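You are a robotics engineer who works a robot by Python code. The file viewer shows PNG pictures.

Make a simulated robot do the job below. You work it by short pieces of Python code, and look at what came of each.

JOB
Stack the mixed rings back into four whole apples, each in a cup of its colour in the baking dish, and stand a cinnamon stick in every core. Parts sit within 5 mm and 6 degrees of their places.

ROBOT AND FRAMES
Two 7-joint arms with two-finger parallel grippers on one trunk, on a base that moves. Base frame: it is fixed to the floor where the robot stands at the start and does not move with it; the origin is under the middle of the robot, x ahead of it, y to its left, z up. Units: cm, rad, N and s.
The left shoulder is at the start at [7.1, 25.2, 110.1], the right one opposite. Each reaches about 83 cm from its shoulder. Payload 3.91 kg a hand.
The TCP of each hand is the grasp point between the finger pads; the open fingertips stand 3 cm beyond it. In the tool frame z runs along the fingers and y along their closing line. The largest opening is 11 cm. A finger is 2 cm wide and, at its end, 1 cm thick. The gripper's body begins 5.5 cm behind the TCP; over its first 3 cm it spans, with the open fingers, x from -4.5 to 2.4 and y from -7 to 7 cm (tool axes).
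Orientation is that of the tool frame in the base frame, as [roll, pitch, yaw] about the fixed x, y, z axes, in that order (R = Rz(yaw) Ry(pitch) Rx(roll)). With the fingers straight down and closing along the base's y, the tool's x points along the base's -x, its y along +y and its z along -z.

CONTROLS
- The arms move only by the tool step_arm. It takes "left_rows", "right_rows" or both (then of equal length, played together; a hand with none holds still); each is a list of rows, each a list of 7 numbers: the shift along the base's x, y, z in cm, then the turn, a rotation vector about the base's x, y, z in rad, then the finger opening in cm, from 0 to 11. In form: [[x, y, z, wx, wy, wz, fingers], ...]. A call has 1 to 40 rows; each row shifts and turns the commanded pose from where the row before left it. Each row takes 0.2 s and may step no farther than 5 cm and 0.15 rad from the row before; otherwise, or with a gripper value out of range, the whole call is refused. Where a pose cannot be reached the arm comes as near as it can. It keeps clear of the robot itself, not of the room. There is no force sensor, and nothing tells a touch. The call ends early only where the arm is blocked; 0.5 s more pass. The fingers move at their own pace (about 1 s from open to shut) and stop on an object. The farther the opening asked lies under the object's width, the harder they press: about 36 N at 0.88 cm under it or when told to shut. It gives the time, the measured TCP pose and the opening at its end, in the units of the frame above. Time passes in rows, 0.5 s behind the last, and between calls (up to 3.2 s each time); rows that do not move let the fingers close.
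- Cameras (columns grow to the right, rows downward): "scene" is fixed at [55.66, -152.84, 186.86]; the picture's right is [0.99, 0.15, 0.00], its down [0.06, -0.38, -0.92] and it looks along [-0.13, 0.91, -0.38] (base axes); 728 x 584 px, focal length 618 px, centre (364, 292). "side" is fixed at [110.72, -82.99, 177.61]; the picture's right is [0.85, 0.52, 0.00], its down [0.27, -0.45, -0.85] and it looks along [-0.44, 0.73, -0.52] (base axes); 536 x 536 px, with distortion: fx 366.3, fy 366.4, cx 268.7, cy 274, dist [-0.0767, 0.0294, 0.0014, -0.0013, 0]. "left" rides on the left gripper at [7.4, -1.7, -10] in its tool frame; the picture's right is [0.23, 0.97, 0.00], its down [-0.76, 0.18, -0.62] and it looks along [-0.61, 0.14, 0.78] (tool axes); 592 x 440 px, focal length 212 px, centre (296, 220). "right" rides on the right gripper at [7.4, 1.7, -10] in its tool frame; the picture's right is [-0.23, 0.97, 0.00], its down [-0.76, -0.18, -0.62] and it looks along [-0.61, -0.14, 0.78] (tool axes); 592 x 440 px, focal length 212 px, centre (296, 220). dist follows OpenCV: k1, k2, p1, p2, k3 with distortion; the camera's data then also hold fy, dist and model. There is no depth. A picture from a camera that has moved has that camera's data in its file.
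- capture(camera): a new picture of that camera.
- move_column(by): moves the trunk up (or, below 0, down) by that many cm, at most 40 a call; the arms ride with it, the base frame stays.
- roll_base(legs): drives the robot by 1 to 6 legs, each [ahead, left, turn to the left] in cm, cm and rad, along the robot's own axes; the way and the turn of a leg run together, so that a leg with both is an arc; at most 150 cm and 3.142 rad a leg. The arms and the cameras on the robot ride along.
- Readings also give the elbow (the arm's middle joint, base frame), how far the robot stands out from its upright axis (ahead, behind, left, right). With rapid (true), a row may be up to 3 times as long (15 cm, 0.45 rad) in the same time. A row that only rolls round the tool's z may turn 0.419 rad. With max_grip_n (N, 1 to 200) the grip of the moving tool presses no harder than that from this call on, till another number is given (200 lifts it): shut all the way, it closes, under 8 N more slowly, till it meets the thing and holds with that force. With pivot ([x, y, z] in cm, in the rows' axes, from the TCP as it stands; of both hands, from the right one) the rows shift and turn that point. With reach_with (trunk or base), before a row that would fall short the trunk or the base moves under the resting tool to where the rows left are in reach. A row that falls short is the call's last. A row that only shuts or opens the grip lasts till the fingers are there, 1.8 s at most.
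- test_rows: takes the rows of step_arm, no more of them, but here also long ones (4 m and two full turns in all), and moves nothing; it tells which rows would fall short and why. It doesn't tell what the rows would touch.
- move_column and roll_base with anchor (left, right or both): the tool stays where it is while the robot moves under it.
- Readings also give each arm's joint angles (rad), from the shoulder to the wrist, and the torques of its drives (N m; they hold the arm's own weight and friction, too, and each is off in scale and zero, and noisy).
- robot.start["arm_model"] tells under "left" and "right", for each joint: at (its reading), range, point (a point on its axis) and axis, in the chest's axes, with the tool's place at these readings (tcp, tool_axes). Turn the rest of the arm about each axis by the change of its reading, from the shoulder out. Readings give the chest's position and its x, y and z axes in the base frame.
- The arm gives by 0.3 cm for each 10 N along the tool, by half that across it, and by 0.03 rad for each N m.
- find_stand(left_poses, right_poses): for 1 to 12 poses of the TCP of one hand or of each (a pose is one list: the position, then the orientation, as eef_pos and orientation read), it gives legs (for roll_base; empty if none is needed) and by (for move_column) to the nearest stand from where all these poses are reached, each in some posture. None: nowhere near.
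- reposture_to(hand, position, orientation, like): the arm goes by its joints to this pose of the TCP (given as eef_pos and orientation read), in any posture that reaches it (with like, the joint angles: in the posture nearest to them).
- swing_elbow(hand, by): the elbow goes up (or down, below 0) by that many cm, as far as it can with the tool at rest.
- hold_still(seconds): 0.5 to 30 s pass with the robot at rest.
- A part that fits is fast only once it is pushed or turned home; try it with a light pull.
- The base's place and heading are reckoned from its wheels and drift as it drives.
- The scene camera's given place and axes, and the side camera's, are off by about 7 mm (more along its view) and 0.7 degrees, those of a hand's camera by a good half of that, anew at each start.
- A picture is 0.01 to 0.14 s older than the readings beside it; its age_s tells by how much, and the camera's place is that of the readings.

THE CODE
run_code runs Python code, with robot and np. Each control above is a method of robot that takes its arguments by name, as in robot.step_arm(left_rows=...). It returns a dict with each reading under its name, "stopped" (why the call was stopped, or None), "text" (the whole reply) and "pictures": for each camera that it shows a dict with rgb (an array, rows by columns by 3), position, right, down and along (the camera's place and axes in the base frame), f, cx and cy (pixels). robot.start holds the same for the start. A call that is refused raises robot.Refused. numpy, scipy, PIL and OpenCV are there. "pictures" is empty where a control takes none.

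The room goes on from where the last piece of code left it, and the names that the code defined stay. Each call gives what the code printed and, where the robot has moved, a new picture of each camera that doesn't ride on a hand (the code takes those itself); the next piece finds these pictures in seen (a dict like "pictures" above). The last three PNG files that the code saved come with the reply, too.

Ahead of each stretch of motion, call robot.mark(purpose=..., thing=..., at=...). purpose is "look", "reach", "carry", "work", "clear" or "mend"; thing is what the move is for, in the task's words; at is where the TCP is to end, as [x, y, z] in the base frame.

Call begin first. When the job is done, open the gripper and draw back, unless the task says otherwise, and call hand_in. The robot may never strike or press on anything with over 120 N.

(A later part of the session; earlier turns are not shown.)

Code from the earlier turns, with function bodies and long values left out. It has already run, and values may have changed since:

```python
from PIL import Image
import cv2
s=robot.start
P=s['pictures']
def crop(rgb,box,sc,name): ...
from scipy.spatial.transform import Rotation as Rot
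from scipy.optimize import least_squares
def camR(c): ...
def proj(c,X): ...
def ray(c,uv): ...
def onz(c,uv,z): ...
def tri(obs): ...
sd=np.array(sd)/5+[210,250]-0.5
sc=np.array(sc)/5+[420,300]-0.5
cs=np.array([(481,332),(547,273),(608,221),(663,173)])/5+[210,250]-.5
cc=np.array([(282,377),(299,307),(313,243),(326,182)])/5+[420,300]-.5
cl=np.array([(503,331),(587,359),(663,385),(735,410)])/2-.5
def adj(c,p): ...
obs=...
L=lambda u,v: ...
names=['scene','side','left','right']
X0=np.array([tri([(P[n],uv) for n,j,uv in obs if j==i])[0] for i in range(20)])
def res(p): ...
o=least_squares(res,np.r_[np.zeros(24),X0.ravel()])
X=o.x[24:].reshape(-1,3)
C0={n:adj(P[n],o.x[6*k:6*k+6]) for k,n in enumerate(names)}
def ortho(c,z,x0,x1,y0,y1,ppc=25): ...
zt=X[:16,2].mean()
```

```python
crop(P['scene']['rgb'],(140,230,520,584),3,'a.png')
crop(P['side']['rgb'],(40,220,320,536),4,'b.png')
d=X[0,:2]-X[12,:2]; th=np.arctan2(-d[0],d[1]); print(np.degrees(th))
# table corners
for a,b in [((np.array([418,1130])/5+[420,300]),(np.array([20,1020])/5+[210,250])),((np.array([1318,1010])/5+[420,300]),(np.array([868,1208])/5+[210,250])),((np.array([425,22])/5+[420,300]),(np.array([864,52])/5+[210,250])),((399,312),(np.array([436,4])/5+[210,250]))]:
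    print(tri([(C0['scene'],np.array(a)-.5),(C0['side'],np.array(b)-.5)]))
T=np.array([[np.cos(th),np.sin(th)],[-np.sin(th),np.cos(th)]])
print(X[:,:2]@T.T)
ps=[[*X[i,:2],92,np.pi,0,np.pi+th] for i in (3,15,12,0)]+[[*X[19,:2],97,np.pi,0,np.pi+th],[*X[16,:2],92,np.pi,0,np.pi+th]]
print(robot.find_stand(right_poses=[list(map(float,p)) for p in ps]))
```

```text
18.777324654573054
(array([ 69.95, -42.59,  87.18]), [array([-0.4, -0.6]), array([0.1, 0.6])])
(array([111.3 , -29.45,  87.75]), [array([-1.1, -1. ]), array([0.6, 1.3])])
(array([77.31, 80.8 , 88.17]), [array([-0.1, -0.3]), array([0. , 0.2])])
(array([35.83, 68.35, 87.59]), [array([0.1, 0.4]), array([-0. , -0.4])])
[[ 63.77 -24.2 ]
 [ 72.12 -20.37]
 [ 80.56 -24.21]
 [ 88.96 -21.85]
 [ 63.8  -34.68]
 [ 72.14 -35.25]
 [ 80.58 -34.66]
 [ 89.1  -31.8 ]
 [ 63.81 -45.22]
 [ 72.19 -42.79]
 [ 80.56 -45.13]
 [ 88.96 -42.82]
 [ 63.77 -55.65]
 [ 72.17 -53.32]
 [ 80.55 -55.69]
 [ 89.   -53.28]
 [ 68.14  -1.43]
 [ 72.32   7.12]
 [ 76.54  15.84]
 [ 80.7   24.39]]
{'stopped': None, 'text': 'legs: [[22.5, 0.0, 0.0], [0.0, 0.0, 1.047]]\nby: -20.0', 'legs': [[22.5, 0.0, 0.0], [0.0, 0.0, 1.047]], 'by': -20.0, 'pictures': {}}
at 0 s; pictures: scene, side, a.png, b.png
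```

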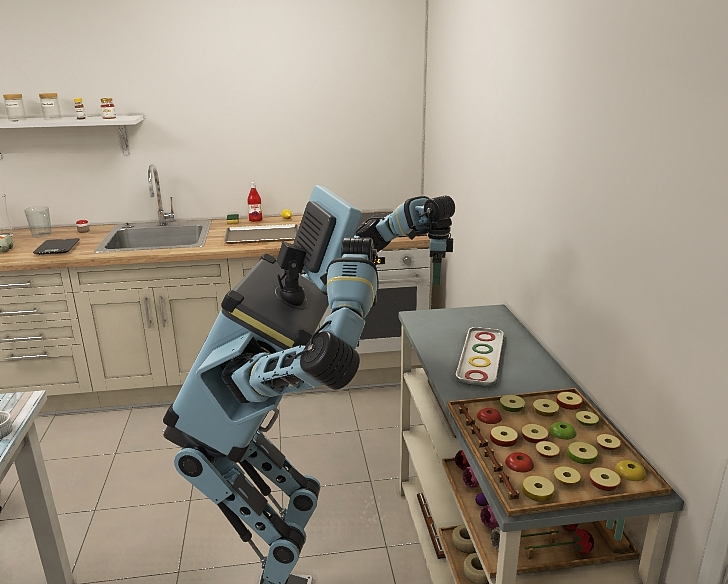

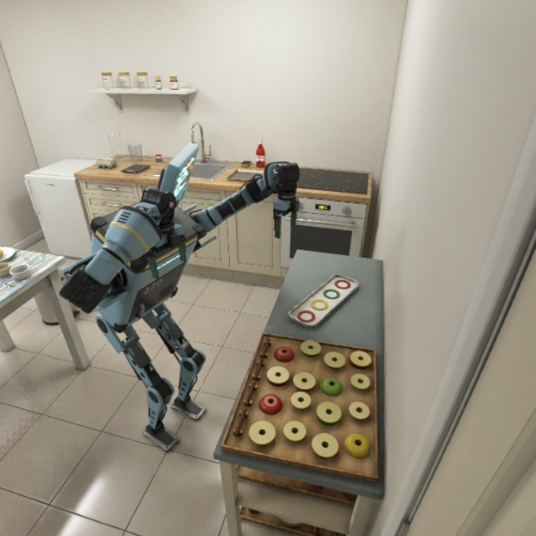

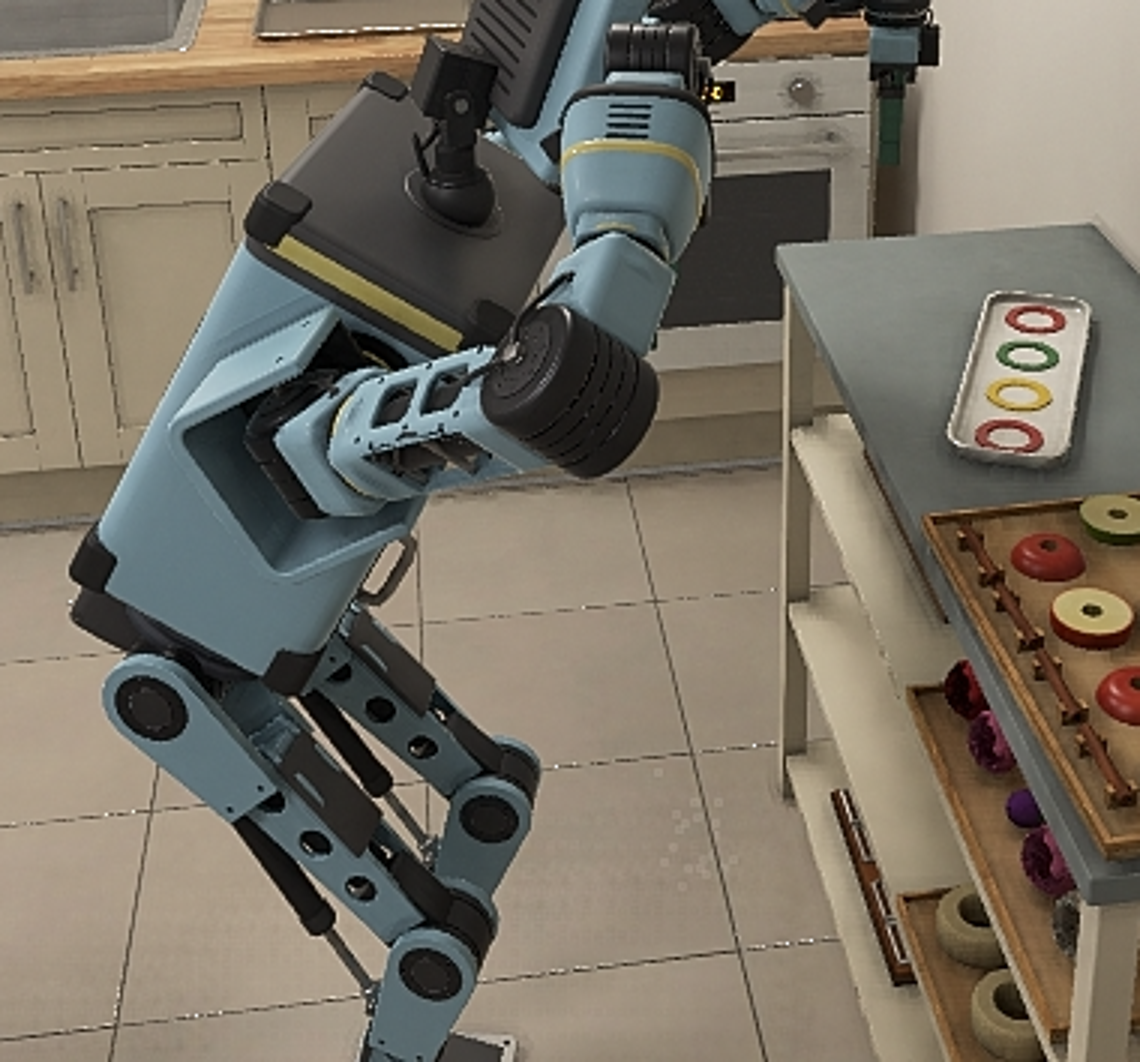

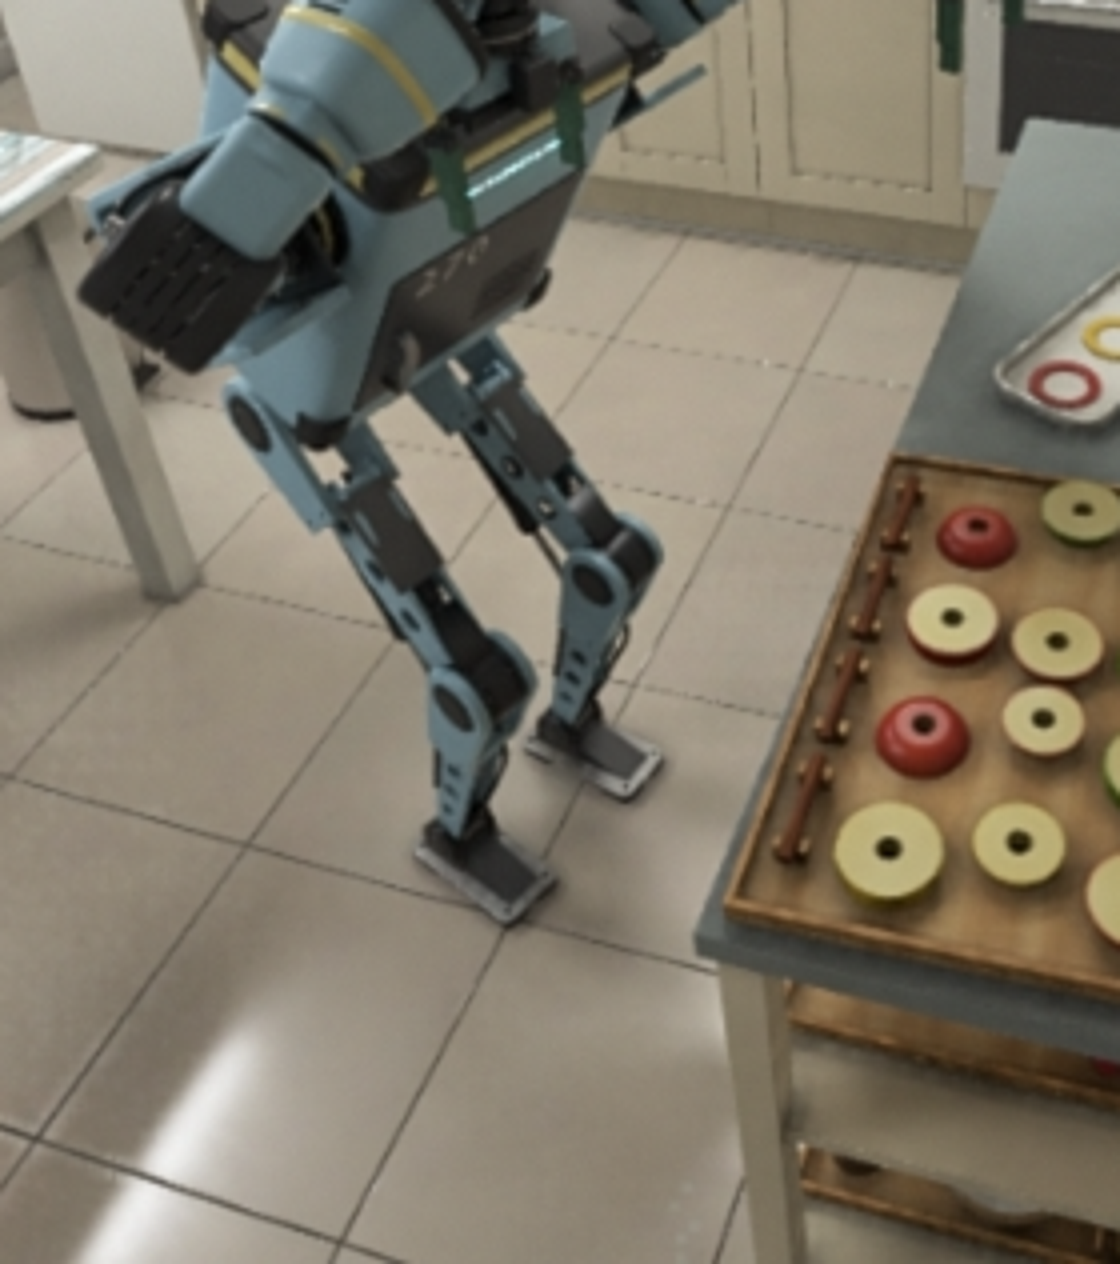

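```python
A=lambda u,v:np.array([u/3+140,v/3+230])-.5
B=lambda u,v:np.array([u/4+40,v/4+220])-.5
for n,a,b in [('Rknee',A(430,972),B(453,702)),('Lknee',A(490,818),B(590,582)),('Rhip',A(152,708),B(248,418)),('chest low front R',A(293,672),B(320,433)),('chest top front R',A(490,325),B(385,180))]:
    print(n,tri([(C0['scene'],a),(C0['side'],b)]))
print('toes',onz(C0['side'],[B(508,920),B(557,882),B(625,797),B(663,760)],1))
for a,b in [('shelf',A(790,431)),('shelf2',A(790,602)),('shelf3',A(790,757))]:
    d=ray(C0['scene'],b)[0]; t=(66-C0['scene']['position'][1])/d[1]; print(a,C0['scene']['position']+t*d)
AM=s['arm_model']
def fk(hand,q,full=False):
    m=AM[hand]; R=np.eye(3); t=np.zeros(3); pts=[];axs=[]
    for i in range(7):
        a=np.array(m['axis'][i]);a=a/np.linalg.norm(a); p=np.array(m['point'][i])
        pts.append(R@p+t); axs.append(R@a)
        Ri=Rot.from_rotvec(a*(q[i]-m['at'][i])).as_matrix()
        t=t+R@(p-Ri@p); R=R@Ri
    pos=R@np.array(m['tcp'])+t; Rt=R@np.array(m['tool_axes']).T
    return (pos,Rt,np.array(pts),np.array(axs)) if full else (pos,Rt)
Rc=np.array(s['chest axes']).T; pc=np.array(s['chest position'])
for h in('left','right'):
    p,R,pts,_=fk(h,s[h+'_joint angles'],True); print(Rc@p+pc,'\n',Rc@R,'\n',pts@Rc.T+pc)
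```

```text
Rknee (array([  9.63, -16.13,  44.22]), [array([-0.5, -1.1]), array([0.1, 0.8])])
Lknee (array([10.44,  5.89, 44.64]), [array([-0.3, -0.8]), array([0.1, 0.5])])
Rhip (array([-16.68, -15.25,  73.17]), [array([-0.5, -1.5]), array([0.1, 1. ])])
chest low front R (array([ -1.4 , -16.27,  79.25]), [array([-0., -0.]), array([-0.,  0.])])
chest top front R (array([ 19.66, -17.06, 116.95]), [array([0.5, 1.7]), array([-0.1, -1.4])])
toes [[  8.69 -15.69   1.  ]
 [ 10.26  -8.15   1.  ]
 [  9.13   6.87   1.  ]
 [  9.62  14.57   1.  ]]
shelf [38.14 66.   61.57]
shelf2 [38.6  66.   34.09]
shelf3 [39.04 66.    7.14]
[ 51.56  27.09 121.74] 
 [[-1. -0.  0.]
 [-0.  1. -0.]
 [-0. -0. -1.]] 
 [[  7.17  18.18 109.96]
 [  7.17  25.18 109.96]
 [ 13.43  31.4  114.63]
 [ 29.65  43.55 126.5 ]
 [ 37.64  39.9  131.83]
 [ 51.54  27.09 140.73]
 [ 51.55  27.09 135.24]]
[ 33.52 -14.72 121.27] 
 [[-1. -0.  0.]
 [-0.  1. -0.]
 [-0. -0. -1.]] 
 [[  7.17 -18.22 109.96]
 [  7.17 -25.22 109.96]
 [ 14.33 -30.85 114.05]
 [ 31.79 -41.72 125.39]
 [ 33.88 -33.62 131.37]
 [ 33.51 -14.72 140.27]
 [ 33.52 -14.72 134.76]]
at 0 s; pictures: none, as the robot has not moved
```

```python
def Rz(a): return Rot.from_euler('z',a).as_matrix()
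def Ry(a): return Rot.from_euler('y',a).as_matrix()
def Rx(a): return Rot.from_euler('x',a).as_matrix()
RD=np.diag([-1.,1,-1])
def Rtool(yaw,lean=0): return Rz(yaw)@Ry(-lean)@RD   # lean>0: fingers point forward (away from camera side)
def ik(hand,p,R,q0,ez=None,w=1.0):
    lim=np.array(AM[hand]['range'])
    def f(q):
        pp,RR,pts,_=fk(hand,q,True)
        r=[pp-p,Rot.from_matrix(RR@R.T).as_rotvec()*30,(q-q0)*0.02]
        if ez is not None: r.append([w*((Rc@pts[3])[2]+pc[2]-ez)*.02])
        return np.concatenate(r)
    o=least_squares(f,np.clip(q0,lim[:,0]+.03,lim[:,1]-.03),bounds=(lim[:,0]+.02,lim[:,1]-.02),max_nfev=60)
    return o.x,np.linalg.norm(o.fun[:6])
def uv2b(u,v): return T.T@np.array([u,v])
keys={'r16':([*X[15,:2],92],Rtool(th)),'r4':([*X[3,:2],92],Rtool(th)),'r1':([*X[0,:2],92],Rtool(th)),'r1h':([*X[0,:2],101],Rtool(th)),'r13':([*X[12,:2],92],Rtool(th)),
 'c1':([*X[16,:2],92],Rtool(th)),'c4':([*X[19,:2],92],Rtool(th)),'c4h':([*X[19,:2],104],Rtool(th)),
 's1':([*uv2b(57.5,-26),92],Rtool(th-np.pi/2,-np.pi/4)),'s4':([*uv2b(57.5,-57),92],Rtool(th-np.pi/2,-np.pi/4)),
 'i1':([*X[16,:2],106],Rtool(th,np.pi/4)),'i4':([*X[19,:2],106],Rtool(th+.3,np.pi/4)),'i1l':([*X[16,:2],99],Rtool(th,np.pi/4))}
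def evalstand(S,dh):
    h=th+dh; b=uv2b(*S)-Rz(h)[:2,:2]@[7.17,-25.2]
    print('stand',b,np.degrees(h),T@b)
    q0=np.array([2.0,.6,-1.15,1.5,2.2,-1.5,1.0])
    for k,(p,R) in keys.items():
        pl=Rz(-h)@(np.array(p)-[*b,0]); Rl=Rz(-h)@R
        q,e=ik('right',Rc.T@(pl-pc),Rc.T@Rl,q0,ez=110)
        el=Rz(h)@(Rc@fk('right',q,True)[2][3]+pc)+[*b,0]
        print('  ',k,q,round(e,2),'elbow uv',T@el[:2],round(el[2],1))
evalstand((39,-19),np.radians(25)); evalstand((40,-19),np.radians(15))
```

```text
stand [20.43  7.8 ] 43.77732465457306 [21.85  0.81]
   r16 [ 2.04  1.45 -1.46  0.87  1.53 -1.61 -0.15] 0.0 elbow uv [ 59.08 -45.73] 109.9
   r4 [ 2.08  1.23 -1.53  1.55  1.57 -1.6   0.75] 0.0 elbow uv [ 64.48 -40.64] 110.0
   r1 [ 2.23  1.8  -1.65  2.49  1.61 -1.63  1.14] 0.72 elbow uv [ 48.94 -50.91] 109.1
   r1h [ 2.29  1.74 -1.34  2.46  1.9  -1.87  1.2 ] 0.0 elbow uv [ 50.65 -50.34] 110.1
   r13 [ 2.09  2.27 -1.54  1.81  1.58 -1.6  -0.02] 0.0 elbow uv [ 33.15 -51.92] 110.0
   c1 [ 2.09  0.93 -1.53  2.22  1.59 -1.6   1.72] 0.0 elbow uv [ 69.69 -32.25] 110.0
   c4 [ 2.09  0.06 -1.53  0.9   1.54 -1.6   1.28] 0.0 elbow uv [68.92 -4.12] 110.0
   c4h [ 2.09 -0.06 -0.95  0.77  1.1  -1.99  1.17] 0.0 elbow uv [67.03 -0.92] 111.8
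   s1 [ 2.06  2.39 -1.74  2.43  2.2  -1.13  1.83] 0.0 elbow uv [ 29.23 -50.97] 110.0
   s4 [ 2.06  2.27 -1.72  1.29  2.31 -1.83  1.05] 0.0 elbow uv [ 33.22 -51.93] 110.0
   i1 [ 2.41  0.78 -1.48  2.49  1.28 -1.99  2.02] 0.66 elbow uv [ 70.1  -27.88] 118.4
   i4 [ 2.06  0.21 -1.25  1.56  0.75 -1.72  1.28] 0.0 elbow uv [70.83 -8.84] 110.1
   i1l [ 2.21  0.75 -1.57  2.49  1.05 -1.99  2.06] 2.14 elbow uv [ 71.44 -26.36] 113.3
stand [24.02 11.85] 33.77732465457305 [26.55  3.49]
   r16 [ 2.07  1.32 -1.51  0.94  1.54 -1.61 -0.12] 0.0 elbow uv [ 58.88 -46.59] 110.0
   r4 [ 2.08  1.08 -1.53  1.59  1.57 -1.6   0.78] 0.0 elbow uv [ 64.96 -41.24] 110.0
   r1 [ 2.95  1.66 -2.35  2.49  1.62 -1.67  1.13] 1.54 elbow uv [ 49.73 -50.93] 108.1
   r1h [ 2.35  1.59 -1.4   2.49  1.92 -1.83  1.21] 0.0 elbow uv [ 50.65 -50.67] 111.0
   r13 [ 2.09  2.13 -1.54  1.84  1.58 -1.6  -0.03] 0.0 elbow uv [ 33.17 -51.73] 110.0
   c1 [ 2.09  0.76 -1.53  2.25  1.59 -1.6   1.75] 0.0 elbow uv [ 70.72 -32.18] 110.0
   c4 [ 2.09 -0.09 -1.53  0.96  1.55 -1.6   1.32] 0.0 elbow uv [70.15 -4.6 ] 110.0
   c4h [ 2.09 -0.21 -1.    0.84  1.16 -1.99  1.23] 0.0 elbow uv [68.45 -1.57] 111.6
   s1 [ 2.06  2.25 -1.74  2.46  2.2  -1.14  1.82] 0.0 elbow uv [ 29.09 -50.6 ] 110.0
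   s4 [ 2.06  2.12 -1.71  1.31  2.3  -1.83  1.05] 0.0 elbow uv [ 33.34 -51.76] 110.0
   i1 [ 2.4   0.58 -1.42  2.49  1.32 -1.99  2.06] 1.17 elbow uv [ 71.06 -27.1 ] 119.3
   i4 [ 2.06  0.03 -1.26  1.59  0.75 -1.75  1.3 ] 0.0 elbow uv [71.79 -8.73] 110.1
   i1l [ 2.23  0.54 -1.57  2.49  1.09 -1.99  2.11] 2.69 elbow uv [ 72.54 -25.31] 114.2
at 0 s; pictures: none, as the robot has not moved
```

```python
def poseR(o): return Rot.from_euler('xyz',o).as_matrix()
def teststand(S,dh,seq):
    h=th+dh; b=uv2b(*S)-Rz(h)[:2,:2]@[7.17,-25.2]
    p0=np.array(s['right_eef_pos']);R0=poseR(s['right_orientation']);rows=[]
    for k in seq:
        p,R=keys[k]; pl=Rz(-h)@(np.array(p)-[*b,0])+[.19,.09,0]; Rl=Rz(-h)@R
        rows.append([*map(float,pl-p0),*map(float,Rot.from_matrix(Rl@R0.T).as_rotvec()),9.]); p0,R0=pl,Rl
    print(b,np.degrees(h),seq); print(robot.test_rows(right_rows=rows)['text'])
for S in [(38,-18.5),(37,-18.5)]:
    teststand(S,np.radians(25),['r13','r16','c4','c4h','r1h','r1','c1','r4'])
    teststand(S,np.radians(25),['r13','s1','i1','i1l','s4','i4'])
for e in (0.035,.2,.4,.6,.8,2.3,2.4,2.5):
    q=np.array(AM['right']['at']);q[3]=e;pts=fk('right',q,True)[2];print(e,np.linalg.norm(pts[5]-pts[1]))
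```

```text
[19.32  7.95] 43.77732465457306 ['r13', 'r16', 'c4', 'c4h', 'r1h', 'r1', 'c1', 'r4']
right hand would fall short: row 1, 2 (row 1: joint 1, 6 at its end (1 is at the shoulder); short by 40.0 cm and 0.262 rad; another posture of the arm reaches the last pose; with reach_with the robot looks for a place from which the rows are in reach)
[19.32  7.95] 43.77732465457306 ['r13', 's1', 'i1', 'i1l', 's4', 'i4']
right hand would fall short: row 1, 2, 3, 4, 5 (row 1: joint 1, 6 at its end (1 is at the shoulder); short by 40.0 cm and 0.262 rad; another posture of the arm reaches the last pose; with reach_with the robot looks for a place from which the rows are in reach)
[18.37  7.63] 43.77732465457306 ['r13', 'r16', 'c4', 'c4h', 'r1h', 'r1', 'c1', 'r4']
right hand would fall short: row 1, 2 (row 1: joint 1, 6 at its end (1 is at the shoulder); short by 40.0 cm and 0.262 rad; another posture of the arm reaches the last pose; with reach_with the robot looks for a place from which the rows are in reach)
[18.37  7.63] 43.77732465457306 ['r13', 's1', 'i1', 'i1l', 's4', 'i4']
right hand would fall short: row 1, 2, 3, 4, 5 (row 1: joint 1, 6 at its end (1 is at the shoulder); short by 40.0 cm and 0.262 rad; another posture of the arm reaches the last pose; with reach_with the robot looks for a place from which the rows are in reach)
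0.035 64.09348273383351
0.2 64.27840989094317
0.4 63.91738556780413
0.6 62.918748204728224
0.8 61.29252595330494
2.3 31.709068439261085
2.4 28.885071130349505
2.5 25.99168548702241
at 0 s; pictures: scene, side
```

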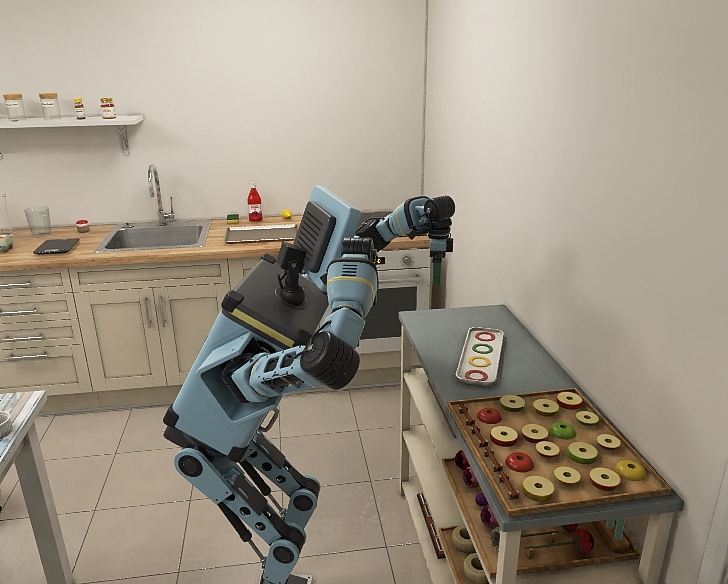

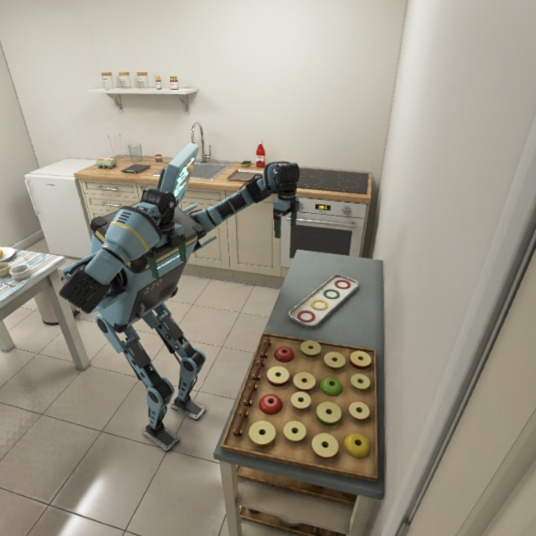

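```python
for i in range(16):
    keys[f'r{i+1}']=([*X[i,:2],92],Rtool(th)); keys[f'r{i+1}h']=([*X[i,:2],100],Rtool(th))
for i in range(4):
    keys[f'c{i+1}']=([*X[16+i,:2],92],Rtool(th)); keys[f'c{i+1}h']=([*X[16+i,:2],103],Rtool(th))
def teststand(S,dh,seq):
    h=th+dh; b=uv2b(*S)-Rz(h)[:2,:2]@[7.17,-25.2]
    p0=np.array(s['right_eef_pos']);R0=poseR(s['right_orientation']);rows=[]
    for k in seq:
        p,R=keys[k]; pl=Rz(-h)@(np.array(p)-[*b,0])+[.19,.09,0]; Rl=Rz(-h)@R
        rows.append([*map(float,pl-p0),*map(float,Rot.from_matrix(Rl@R0.T).as_rotvec()),9.]); p0,R0=pl,Rl
    print('  ',seq,robot.test_rows(right_rows=rows)['text'][:260])
for S,dh in [((38,-18.5),25),((38,-18.5),15),((38,-18),8)]:
    print(S,dh); dh=np.radians(dh)
    teststand(S,dh,['r8h','r8','r8h','c4h','c4','c4h','r16h','r16','r16h','c2h','r1h','r1','r1h','c1h'])
    teststand(S,dh,['r8h','r8','r8h','c3h','r13h','r13','r13h','c2h','r5h','r5','r5h','c1h','r9h','r9','r9h','c4h'])
```

```text
(38, -18.5) 25
   ['r8h', 'r8', 'r8h', 'c4h', 'c4', 'c4h', 'r16h', 'r16', 'r16h', 'c2h', 'r1h', 'r1', 'r1h', 'c1h'] every row is in reach
Traceback (most recent call last):
  File "code9", line 16, in <module>
    teststand(S,dh,['r8h','r8','r8h','c3h','r13h','r13','r13h','c2h','r5h','r5','r5h','c1h','r9h','r9','r9h','c4h'])
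    ~~~~~~~~~^^^^^^^^^^^^^^^^^^^^^^^^^^^^^^^^^^^^^^^^^^^^^^^^^^^^^^^^^^^^^^^^^^^^^^^^^^^^^^^^^^^^^^^^^^^^^^^^^^^^^^^
  File "code9", line 12, in teststand
    print('  ',seq,robot.test_rows(right_rows=rows)['text'][:260])
                   ~~~~~~~~~~~~~~~^^^^^^^^^^^^^^^^^
Refused: row 13 goes too far
at 0 s; pictures: scene, side
```

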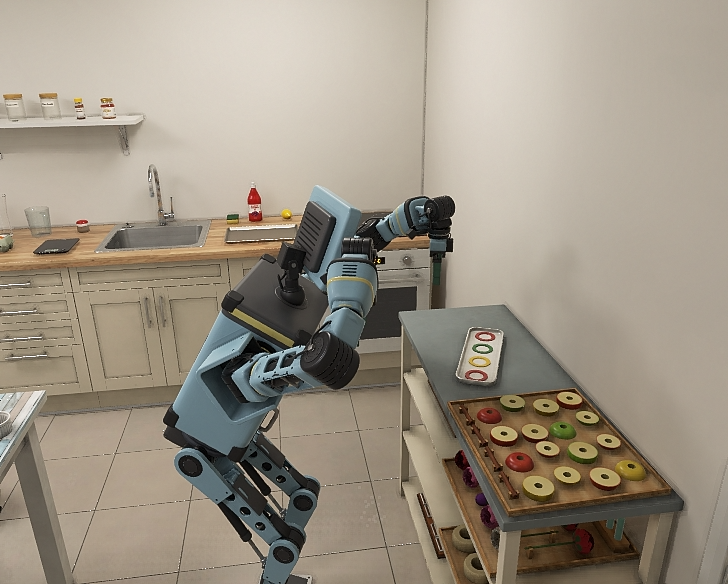

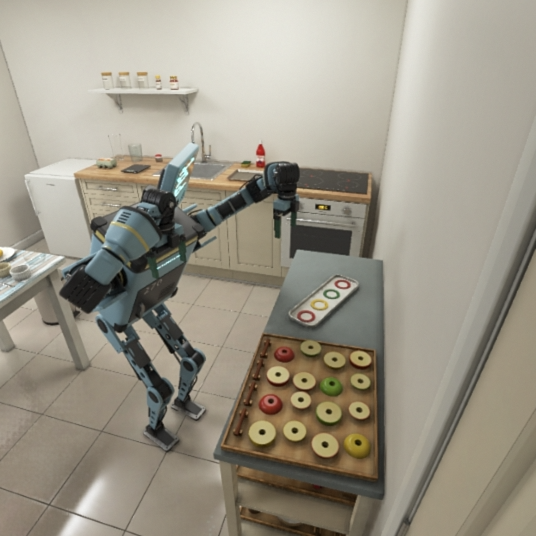

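```python
for S,dh in [((38,-18.5),25),((38,-18.5),18)]:
    print(S,dh); dh=np.radians(dh)
    teststand(S,dh,['r8h','r8','r8h','c4h','c4','c4h','r16h','r16','r16h','c2h','r1h','r1','r1h','c1h'])
    teststand(S,dh,['c3h','r13h','r13','r13h','c2h','r5h','r5','r5h','c1h'])
    teststand(S,dh,['c3h','r9h','r9','r9h','c4h','r14h','r14','r14h','c2h'])
    teststand(S,dh,['c3h','r1h','s1','r5h','i4','c3h','r5h','s4','r5h','i1','i1l'])
Image.fromarray(np.vstack([ortho(C0[n],88.7,56,78,10,60,22) for n in ('left','side','scene')])).save('a.png')
```

```text
(38, -18.5) 25
   ['r8h', 'r8', 'r8h', 'c4h', 'c4', 'c4h', 'r16h', 'r16', 'r16h', 'c2h', 'r1h', 'r1', 'r1h', 'c1h'] every row is in reach
   ['c3h', 'r13h', 'r13', 'r13h', 'c2h', 'r5h', 'r5', 'r5h', 'c1h'] right hand would fall short: row 1, 2 (row 1: the arm would meet the robot's body; short by 30.0 cm and 0.436 rad; another posture of the arm reaches the last pose; with reach_with the robot looks for a place from which the rows are in reach)
   ['c3h', 'r9h', 'r9', 'r9h', 'c4h', 'r14h', 'r14', 'r14h', 'c2h'] right hand would fall short: row 1, 2 (row 1: the arm would meet the robot's body; short by 30.0 cm and 0.436 rad; another posture of the arm reaches the last pose; with reach_with the robot looks for a place from which the rows are in reach)
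   ['c3h', 'r1h', 's1', 'r5h', 'i4', 'c3h', 'r5h', 's4', 'r5h', 'i1', 'i1l'] right hand would fall short: row 1, 2, 10, 11 (row 1: the arm would meet the robot's body; short by 30.0 cm and 0.436 rad; the last pose is in reach with the trunk moved by -10.0 cm; with reach_with the robot looks for a place from which the rows are in reach)
(38, -18.5) 18
   ['r8h', 'r8', 'r8h', 'c4h', 'c4', 'c4h', 'r16h', 'r16', 'r16h', 'c2h', 'r1h', 'r1', 'r1h', 'c1h'] every row is in reach
   ['c3h', 'r13h', 'r13', 'r13h', 'c2h', 'r5h', 'r5', 'r5h', 'c1h'] right hand would fall short: row 1, 2 (row 1: the arm would meet the robot's body; short by 29.8 cm and 0.314 rad; another posture of the arm reaches the last pose; with reach_with the robot looks for a place from which the rows are in reach)
   ['c3h', 'r9h', 'r9', 'r9h', 'c4h', 'r14h', 'r14', 'r14h', 'c2h'] right hand would fall short: row 1, 2 (row 1: the arm would meet the robot's body; short by 29.8 cm and 0.314 rad; another posture of the arm reaches the last pose; with reach_with the robot looks for a place from which the rows are in reach)
   ['c3h', 'r1h', 's1', 'r5h', 'i4', 'c3h', 'r5h', 's4', 'r5h', 'i1', 'i1l'] right hand would fall short: row 1, 2, 10, 11 (row 1: the arm would meet the robot's body; short by 29.8 cm and 0.314 rad; the last pose is in reach with the trunk moved by -10.0 cm; with reach_with the robot looks for a place from which the rows are in reach)
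at 0 s; pictures: scene, side, a.png
```

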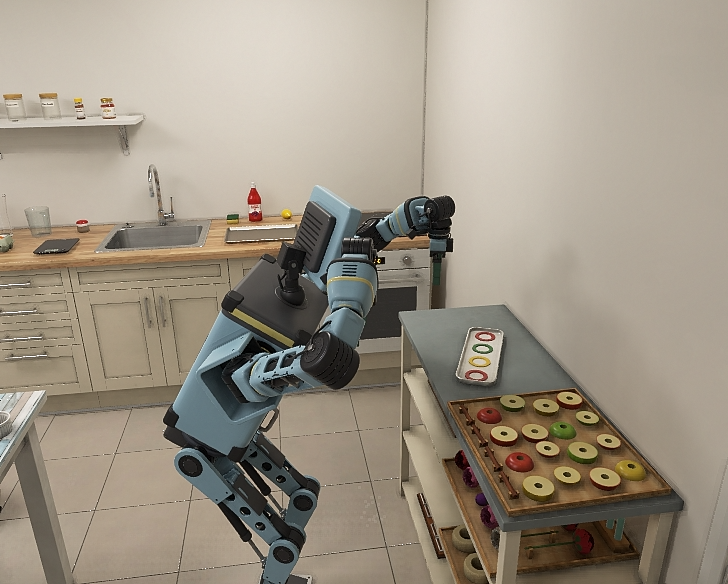

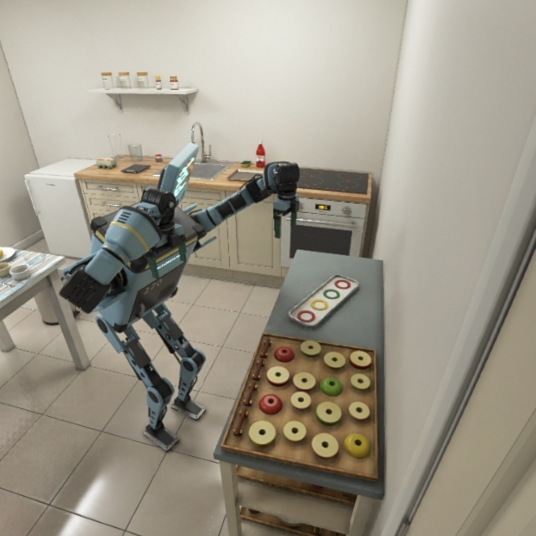

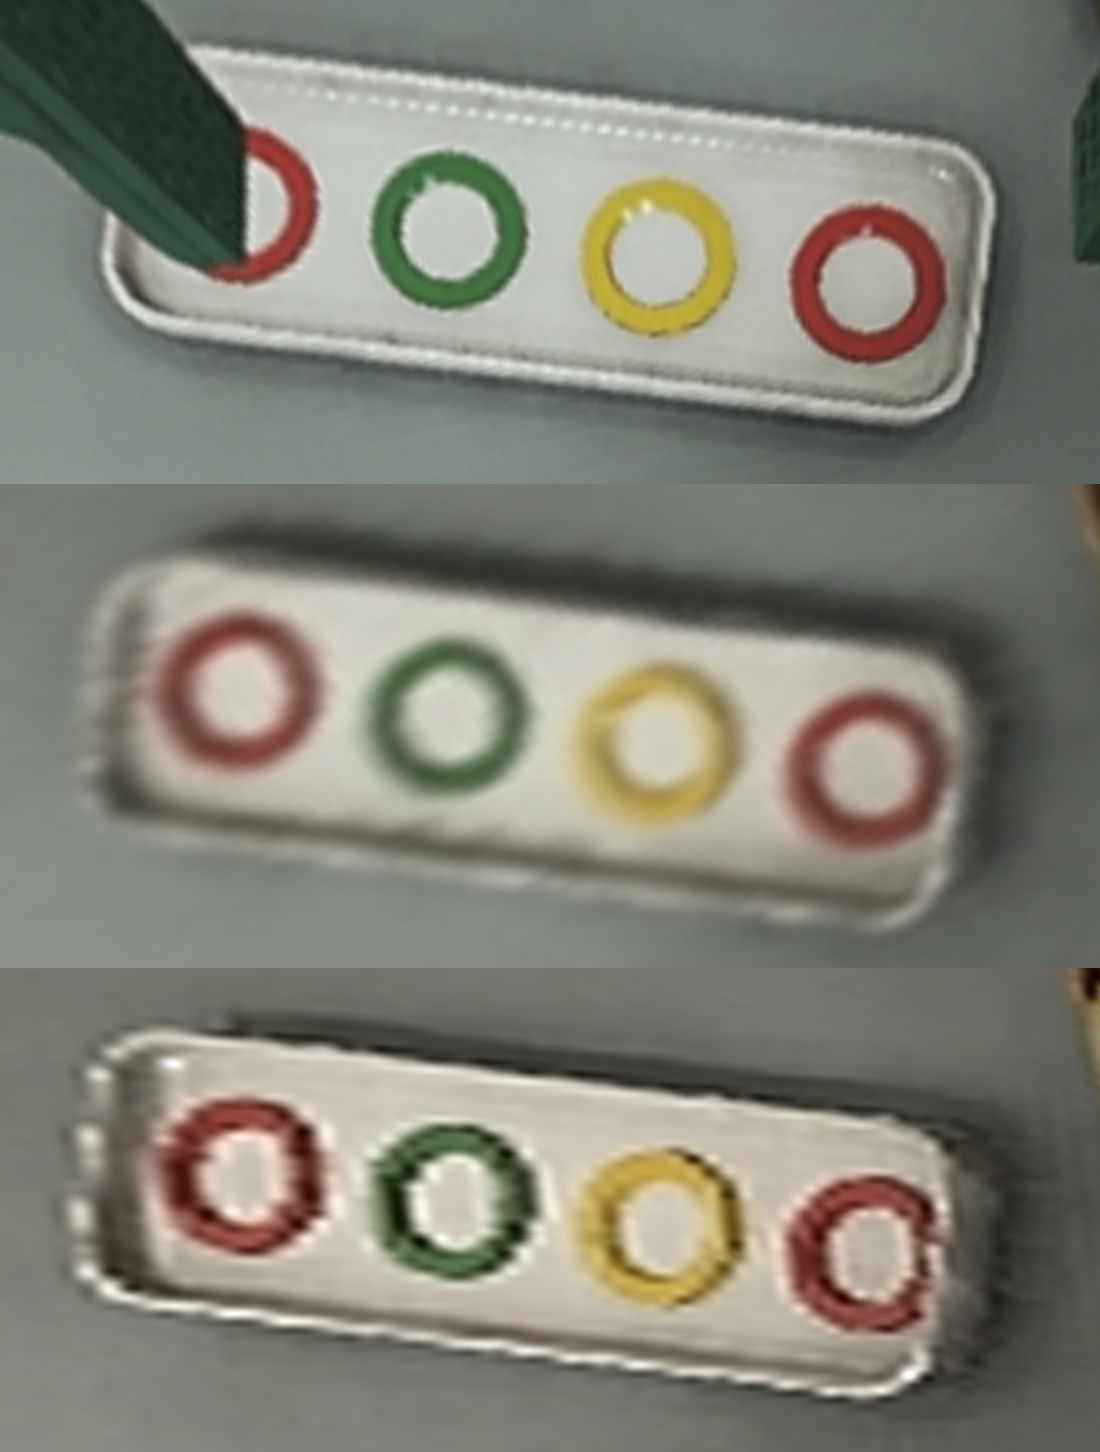

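```python
h=th+np.radians(20); b=uv2b(38,-18.5)-Rz(h)[:2,:2]@[7.17,-25.2]
d=b-[.19,.09]; leg=Rz(-h/2)[:2,:2]@d*(h/2)/np.sin(h/2)
print(b,h,leg)
robot.mark(purpose="reach",thing="green bottom ring",at=[float(X[7,0]),float(X[7,1]),92.5])
r=robot.roll_base(legs=[[float(leg[0]),float(leg[1]),float(h)]])
print(r['text'])
cl_=robot.capture(camera='left'); cr_=robot.capture(camera='right')
print(cr_.keys())
crop(cl_['pictures']['left']['rgb'],(0,0,592,440),2,'a.png')
crop(cr_['pictures']['right']['rgb'],(0,0,592,440),2,'b.png')
```

```text
[20.56  9.87] 0.6767919903370726 [22.9   2.51]
time: 2.6
left_eef_pos: [43.96, 63.35, 121.75]
left_orientation: [3.141, -0.001, -2.465]
left_finger_gap: 11.0
left_joint angles: [2.73, 0.672, -1.628, 1.333, -1.14, 2.011, -2.396]
left_joint torques: [15.28, -5.45, 6.91, -1.12, 0.41, 0.07, 0.19]
left_elbow: [16.58, 62.4, 126.56]
right_eef_pos: [56.07, 19.39, 121.34]
right_orientation: [-3.14, 0.001, -2.466]
right_finger_gap: 11.0
right_joint angles: [2.608, 0.599, -1.155, 1.927, 2.288, -2.011, 1.59]
right_joint torques: [18.51, -1.87, 5.37, -2.53, 0.11, -0.15, -0.04]
right_elbow: [71.62, -2.86, 125.54]
trunk travel left (down, up): [-36.5, 14.9]
robot x, y, heading: [20.85, 9.72, 0.678]
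stands out: [56.8, 30.2, 50.5, 49.0]
chest position: [25.01, 13.28, 111.02]
chest axes: [[0.677, 0.5438, -0.496], [-0.6263, 0.7796, -0.0001], [0.3867, 0.3107, 0.8683]]
dict_keys(['stopped', 'text', 'taken', 'pictures'])
at 3 s; pictures: scene, side, a.png, b.png
```

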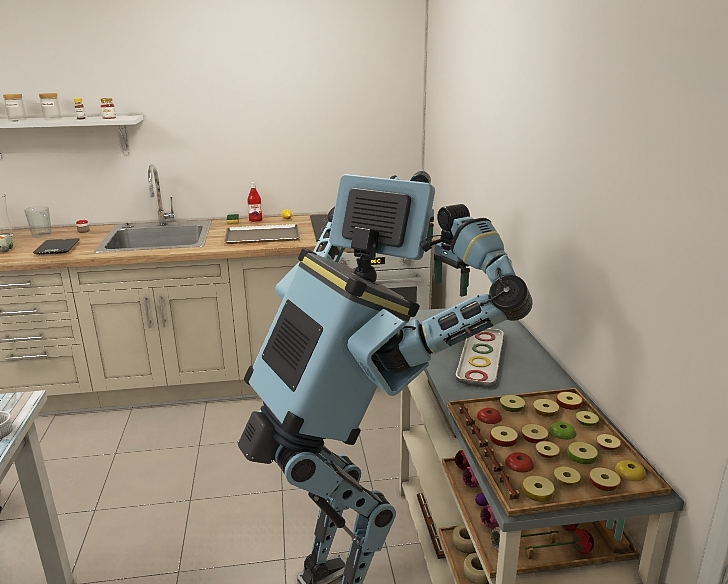

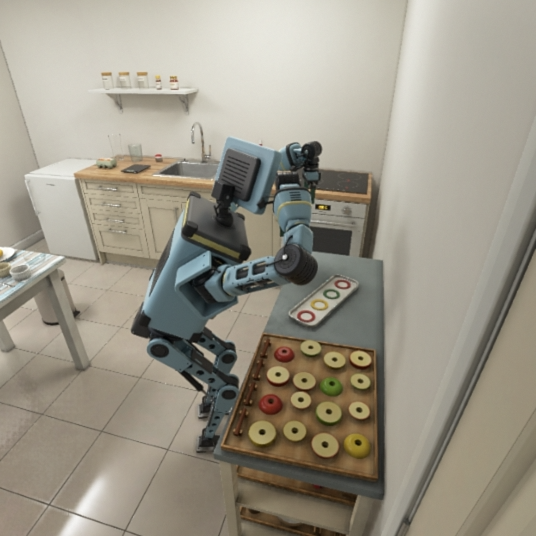

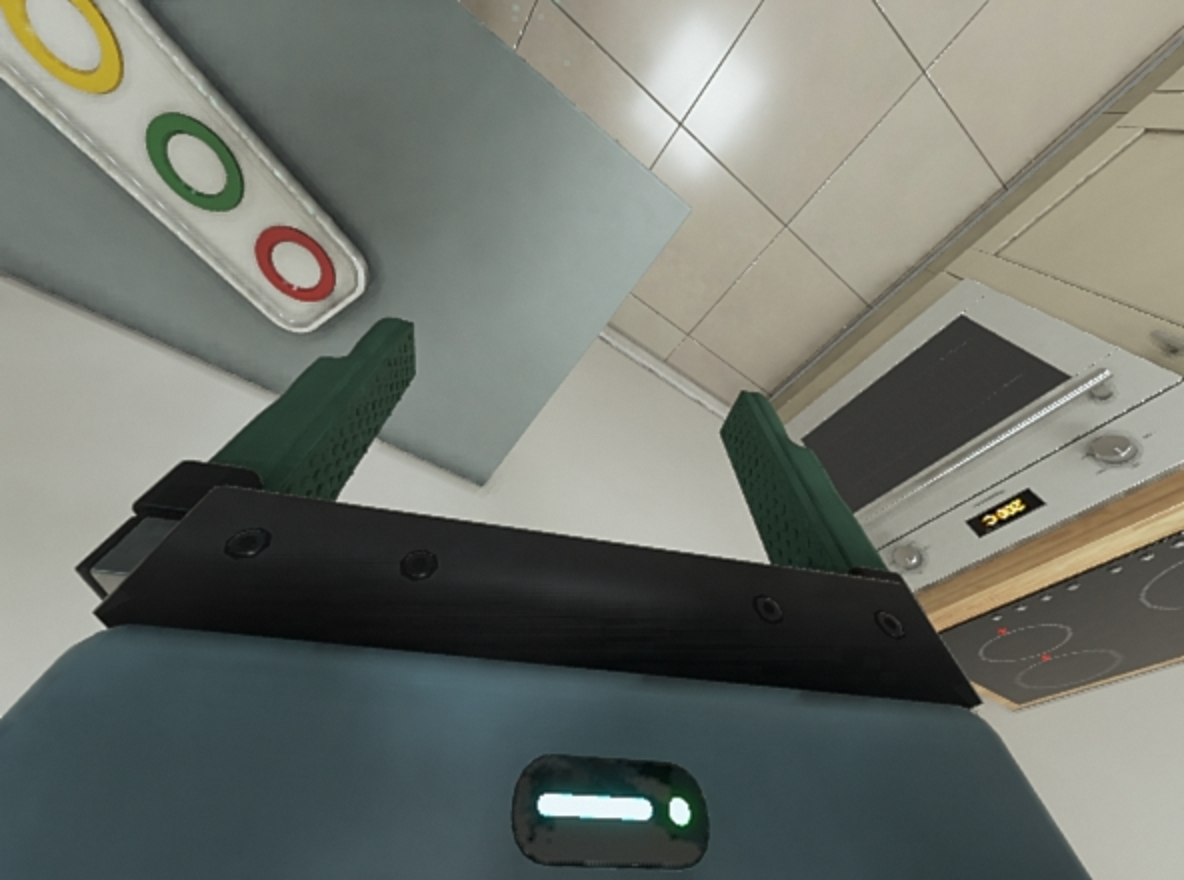

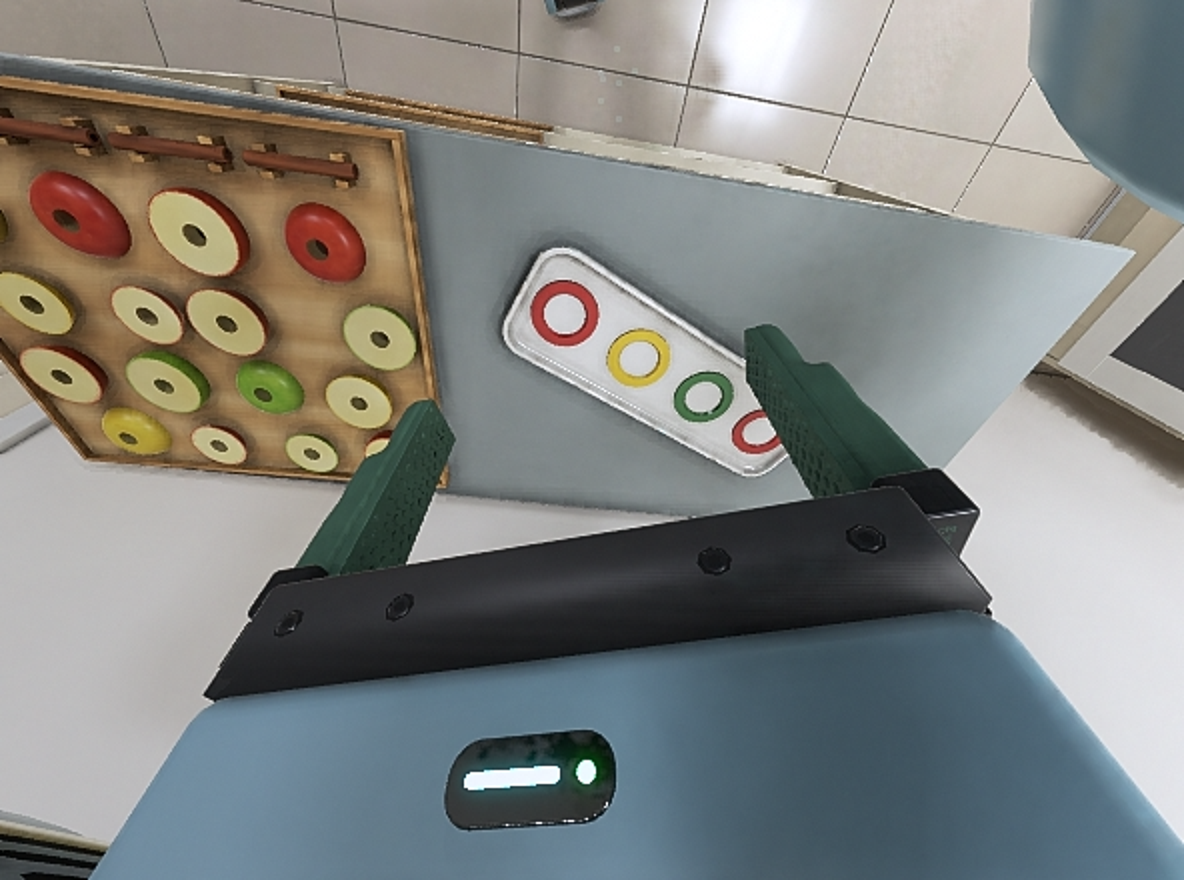

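```python
from scipy.spatial.transform import Slerp
# nominal mount of the right camera
Rt0=poseR(s['right_orientation']); 
ST={'p':np.array(r['right_eef_pos']),'R':poseR(r['right_orientation']),'g':11.,'r':r}
V={}   # saved views
def snap(name,cam='right'):
    c=robot.capture(camera=cam)['pictures'][cam]; c=dict(c)
    c['tp']=np.array(ST['r'][cam+'_eef_pos']) if cam in('left','right') else None
    c['tR']=poseR(ST['r'][cam+'_orientation']) if cam in('left','right') else None
    c['gap']=ST['r']['right_finger_gap']; V[name]=c; return c
snap('stand'); snap('standL','left')
def path(wps,rad=4.0,p0=None):
    pts=[ST['p'] if p0 is None else p0]+[np.array(w,float) for w in wps]; out=[pts[0]]
    for i in range(1,len(pts)-1):
        a,b,c=pts[i-1],pts[i],pts[i+1]; la=np.linalg.norm(a-b); lc=np.linalg.norm(c-b)
        rr=rad[i-1] if np.ndim(rad) else rad
        ra=min(rr,la*.5); rc=min(rr,lc*.5)
        A_=b+(a-b)/la*ra; C_=b+(c-b)/lc*rc
        for t in np.linspace(0,1,12): out.append((1-t)**2*A_+2*t*(1-t)*b+t*t*C_)
    out.append(pts[-1]); out=np.array(out)
    sl=np.r_[0,np.cumsum(np.linalg.norm(np.diff(out,axis=0),axis=1))]
    return out,sl
def plan(wps,R=None,g=None,v=4.2,acc=1.2,v0=.8,v1=.6,rad=4.0,rwin=(0,1),gwin=(0,1),nmin=1):
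    out,sl=path(wps,rad); Ltot=sl[-1]
    R=ST['R'] if R is None else R; g=ST['g'] if g is None else g
    rv=Rot.from_matrix(R@ST['R'].T).as_rotvec(); ang=np.linalg.norm(rv)
    ss=np.linspace(0,Ltot,400); vv=np.minimum(np.minimum(np.sqrt(v0**2+2*acc*ss),np.sqrt(v1**2+2*acc*(Ltot-ss))),v)
    tt=np.r_[0,np.cumsum(np.diff(ss)/vv[1:])]
    n=max(int(np.ceil(tt[-1])),nmin)
    while True:
        sk=np.interp(np.linspace(0,tt[-1],n+1),tt,ss) if Ltot>1e-6 else np.zeros(n+1)
        fr=sk/Ltot if Ltot>1e-6 else np.linspace(0,1,n+1)
        fr_=np.clip((fr-rwin[0])/(rwin[1]-rwin[0]),0,1)
        if np.diff(fr_).max()*ang<=.14: break
        n+=1
    pk=np.stack([np.interp(sk,sl,out[:,j]) for j in range(3)],1)
    fg=np.clip((fr-gwin[0])/(gwin[1]-gwin[0]),0,1)
    gk=[g if f>0 else ST['g'] for f in fg] if gwin[1]-gwin[0]<.011 else ST['g']+(g-ST['g'])*fg
    return [[*map(float,pk[i+1]-pk[i]),*map(float,rv*(fr_[i+1]-fr_[i])),float(gk[i+1])] for i in range(n)]
def run(rows,quiet=False,**kw):
    r=robot.step_arm(right_rows=rows,**kw)
    for w in rows:
        ST['p']=ST['p']+w[:3]; ST['R']=Rot.from_rotvec(w[3:6]).as_matrix()@ST['R']; ST['g']=w[6]
    ST['r']=r; p=np.array(r['right_eef_pos']); e=Rot.from_matrix(poseR(r['right_orientation'])@ST['R'].T).as_rotvec()
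    if not quiet or r['stopped']:
        print(f"t={r['time']} n={len(rows)} p={p} err={p-ST['p']} rot(deg)={np.degrees(e)} gap={r['right_finger_gap']} elbow={r['right_elbow']} q={r['right_joint angles']} stop={r['stopped']}")
    if r['stopped']: print(r['text']); raise RuntimeError('stopped')
    return r
def mark(p,t,at): robot.mark(purpose=p,thing=t,at=[round(float(x),1) for x in at])
tgt=np.array([*X[7,:2],99.5])
rows=plan([[82,2,110],tgt],Rtool(th),8.6,rad=12,gwin=(0,.01))
print(len(rows),robot.test_rows(right_rows=rows)['text'])
```

```text
15 every row is in reach
at 3 s; pictures: scene, side
```

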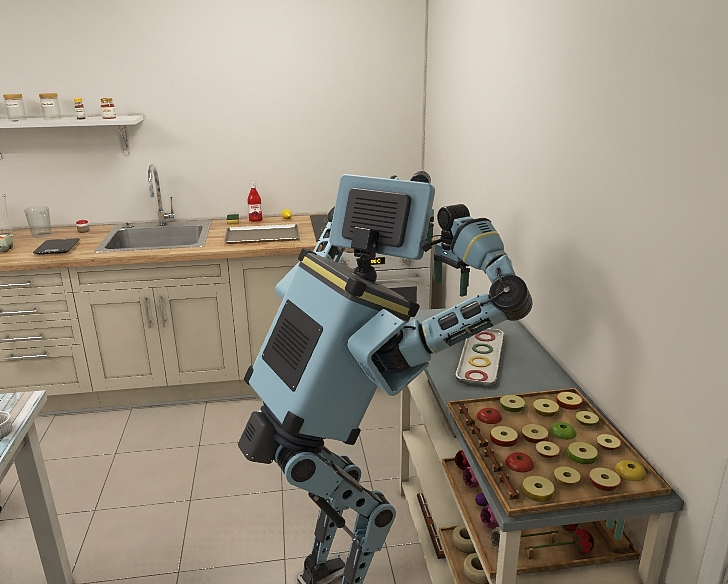

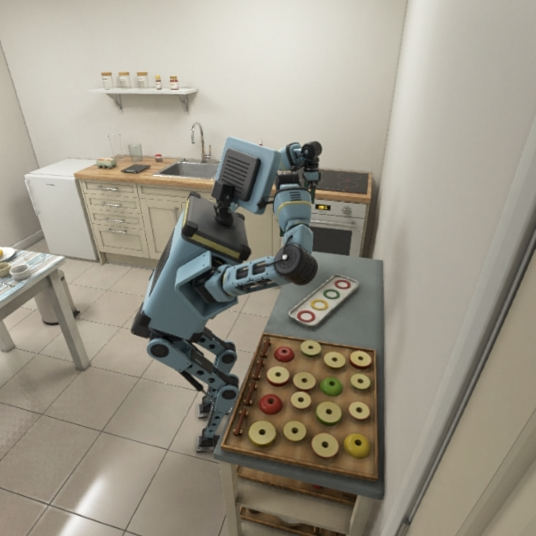

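```python
c=V['stand']
for i,uv in {1:(317,249),5:(195,234),9:(66,220),2:(380,339),3:(359,404),6:(226,323),10:(146,315),14:(30,303),8:(311,454),12:(218,445),16:(129,438),7:(263,394),11:(166,385),15:(62,376)}.items():
    print(i,onz(c,np.array(uv)/2-.5,zt)[0]-X[i-1],end='; ')
print()
mark("reach","green bottom ring",[*X[7,:2],92.3])
run(rows); c=snap('h8')
crop(c['rgb'],(0,0,592,440),2,'a.png')
```

```text
1 [1.38 0.47 0.  ]; 5 [1.3  0.53 0.02]; 9 [1.46 0.48 0.03]; 2 [1.34 0.61 0.02]; 3 [1.52 0.54 0.01]; 6 [ 1.44  0.41 -0.02]; 10 [ 1.45  0.37 -0.  ]; 14 [ 1.54  0.31 -0.01]; 8 [1.57 0.4  0.  ]; 12 [ 1.55  0.37 -0.01]; 16 [ 1.59  0.48 -0.01]; 7 [1.4  0.44 0.01]; 11 [ 1.4   0.59 -0.01]; 15 [ 1.6   0.44 -0.03]; 
t=6.1 n=15 p=[94.68 -1.57 99.61] err=[ 0.09 -0.15  0.11] rot(deg)=[0.19 0.07 0.11] gap=8.57 elbow=[71.59, -21.04, 113.35] q=[2.36, 1.25, -1.67, 1.372, 1.625, -1.738, 0.469] stop=None
at 6 s; pictures: scene, side, a.png
```

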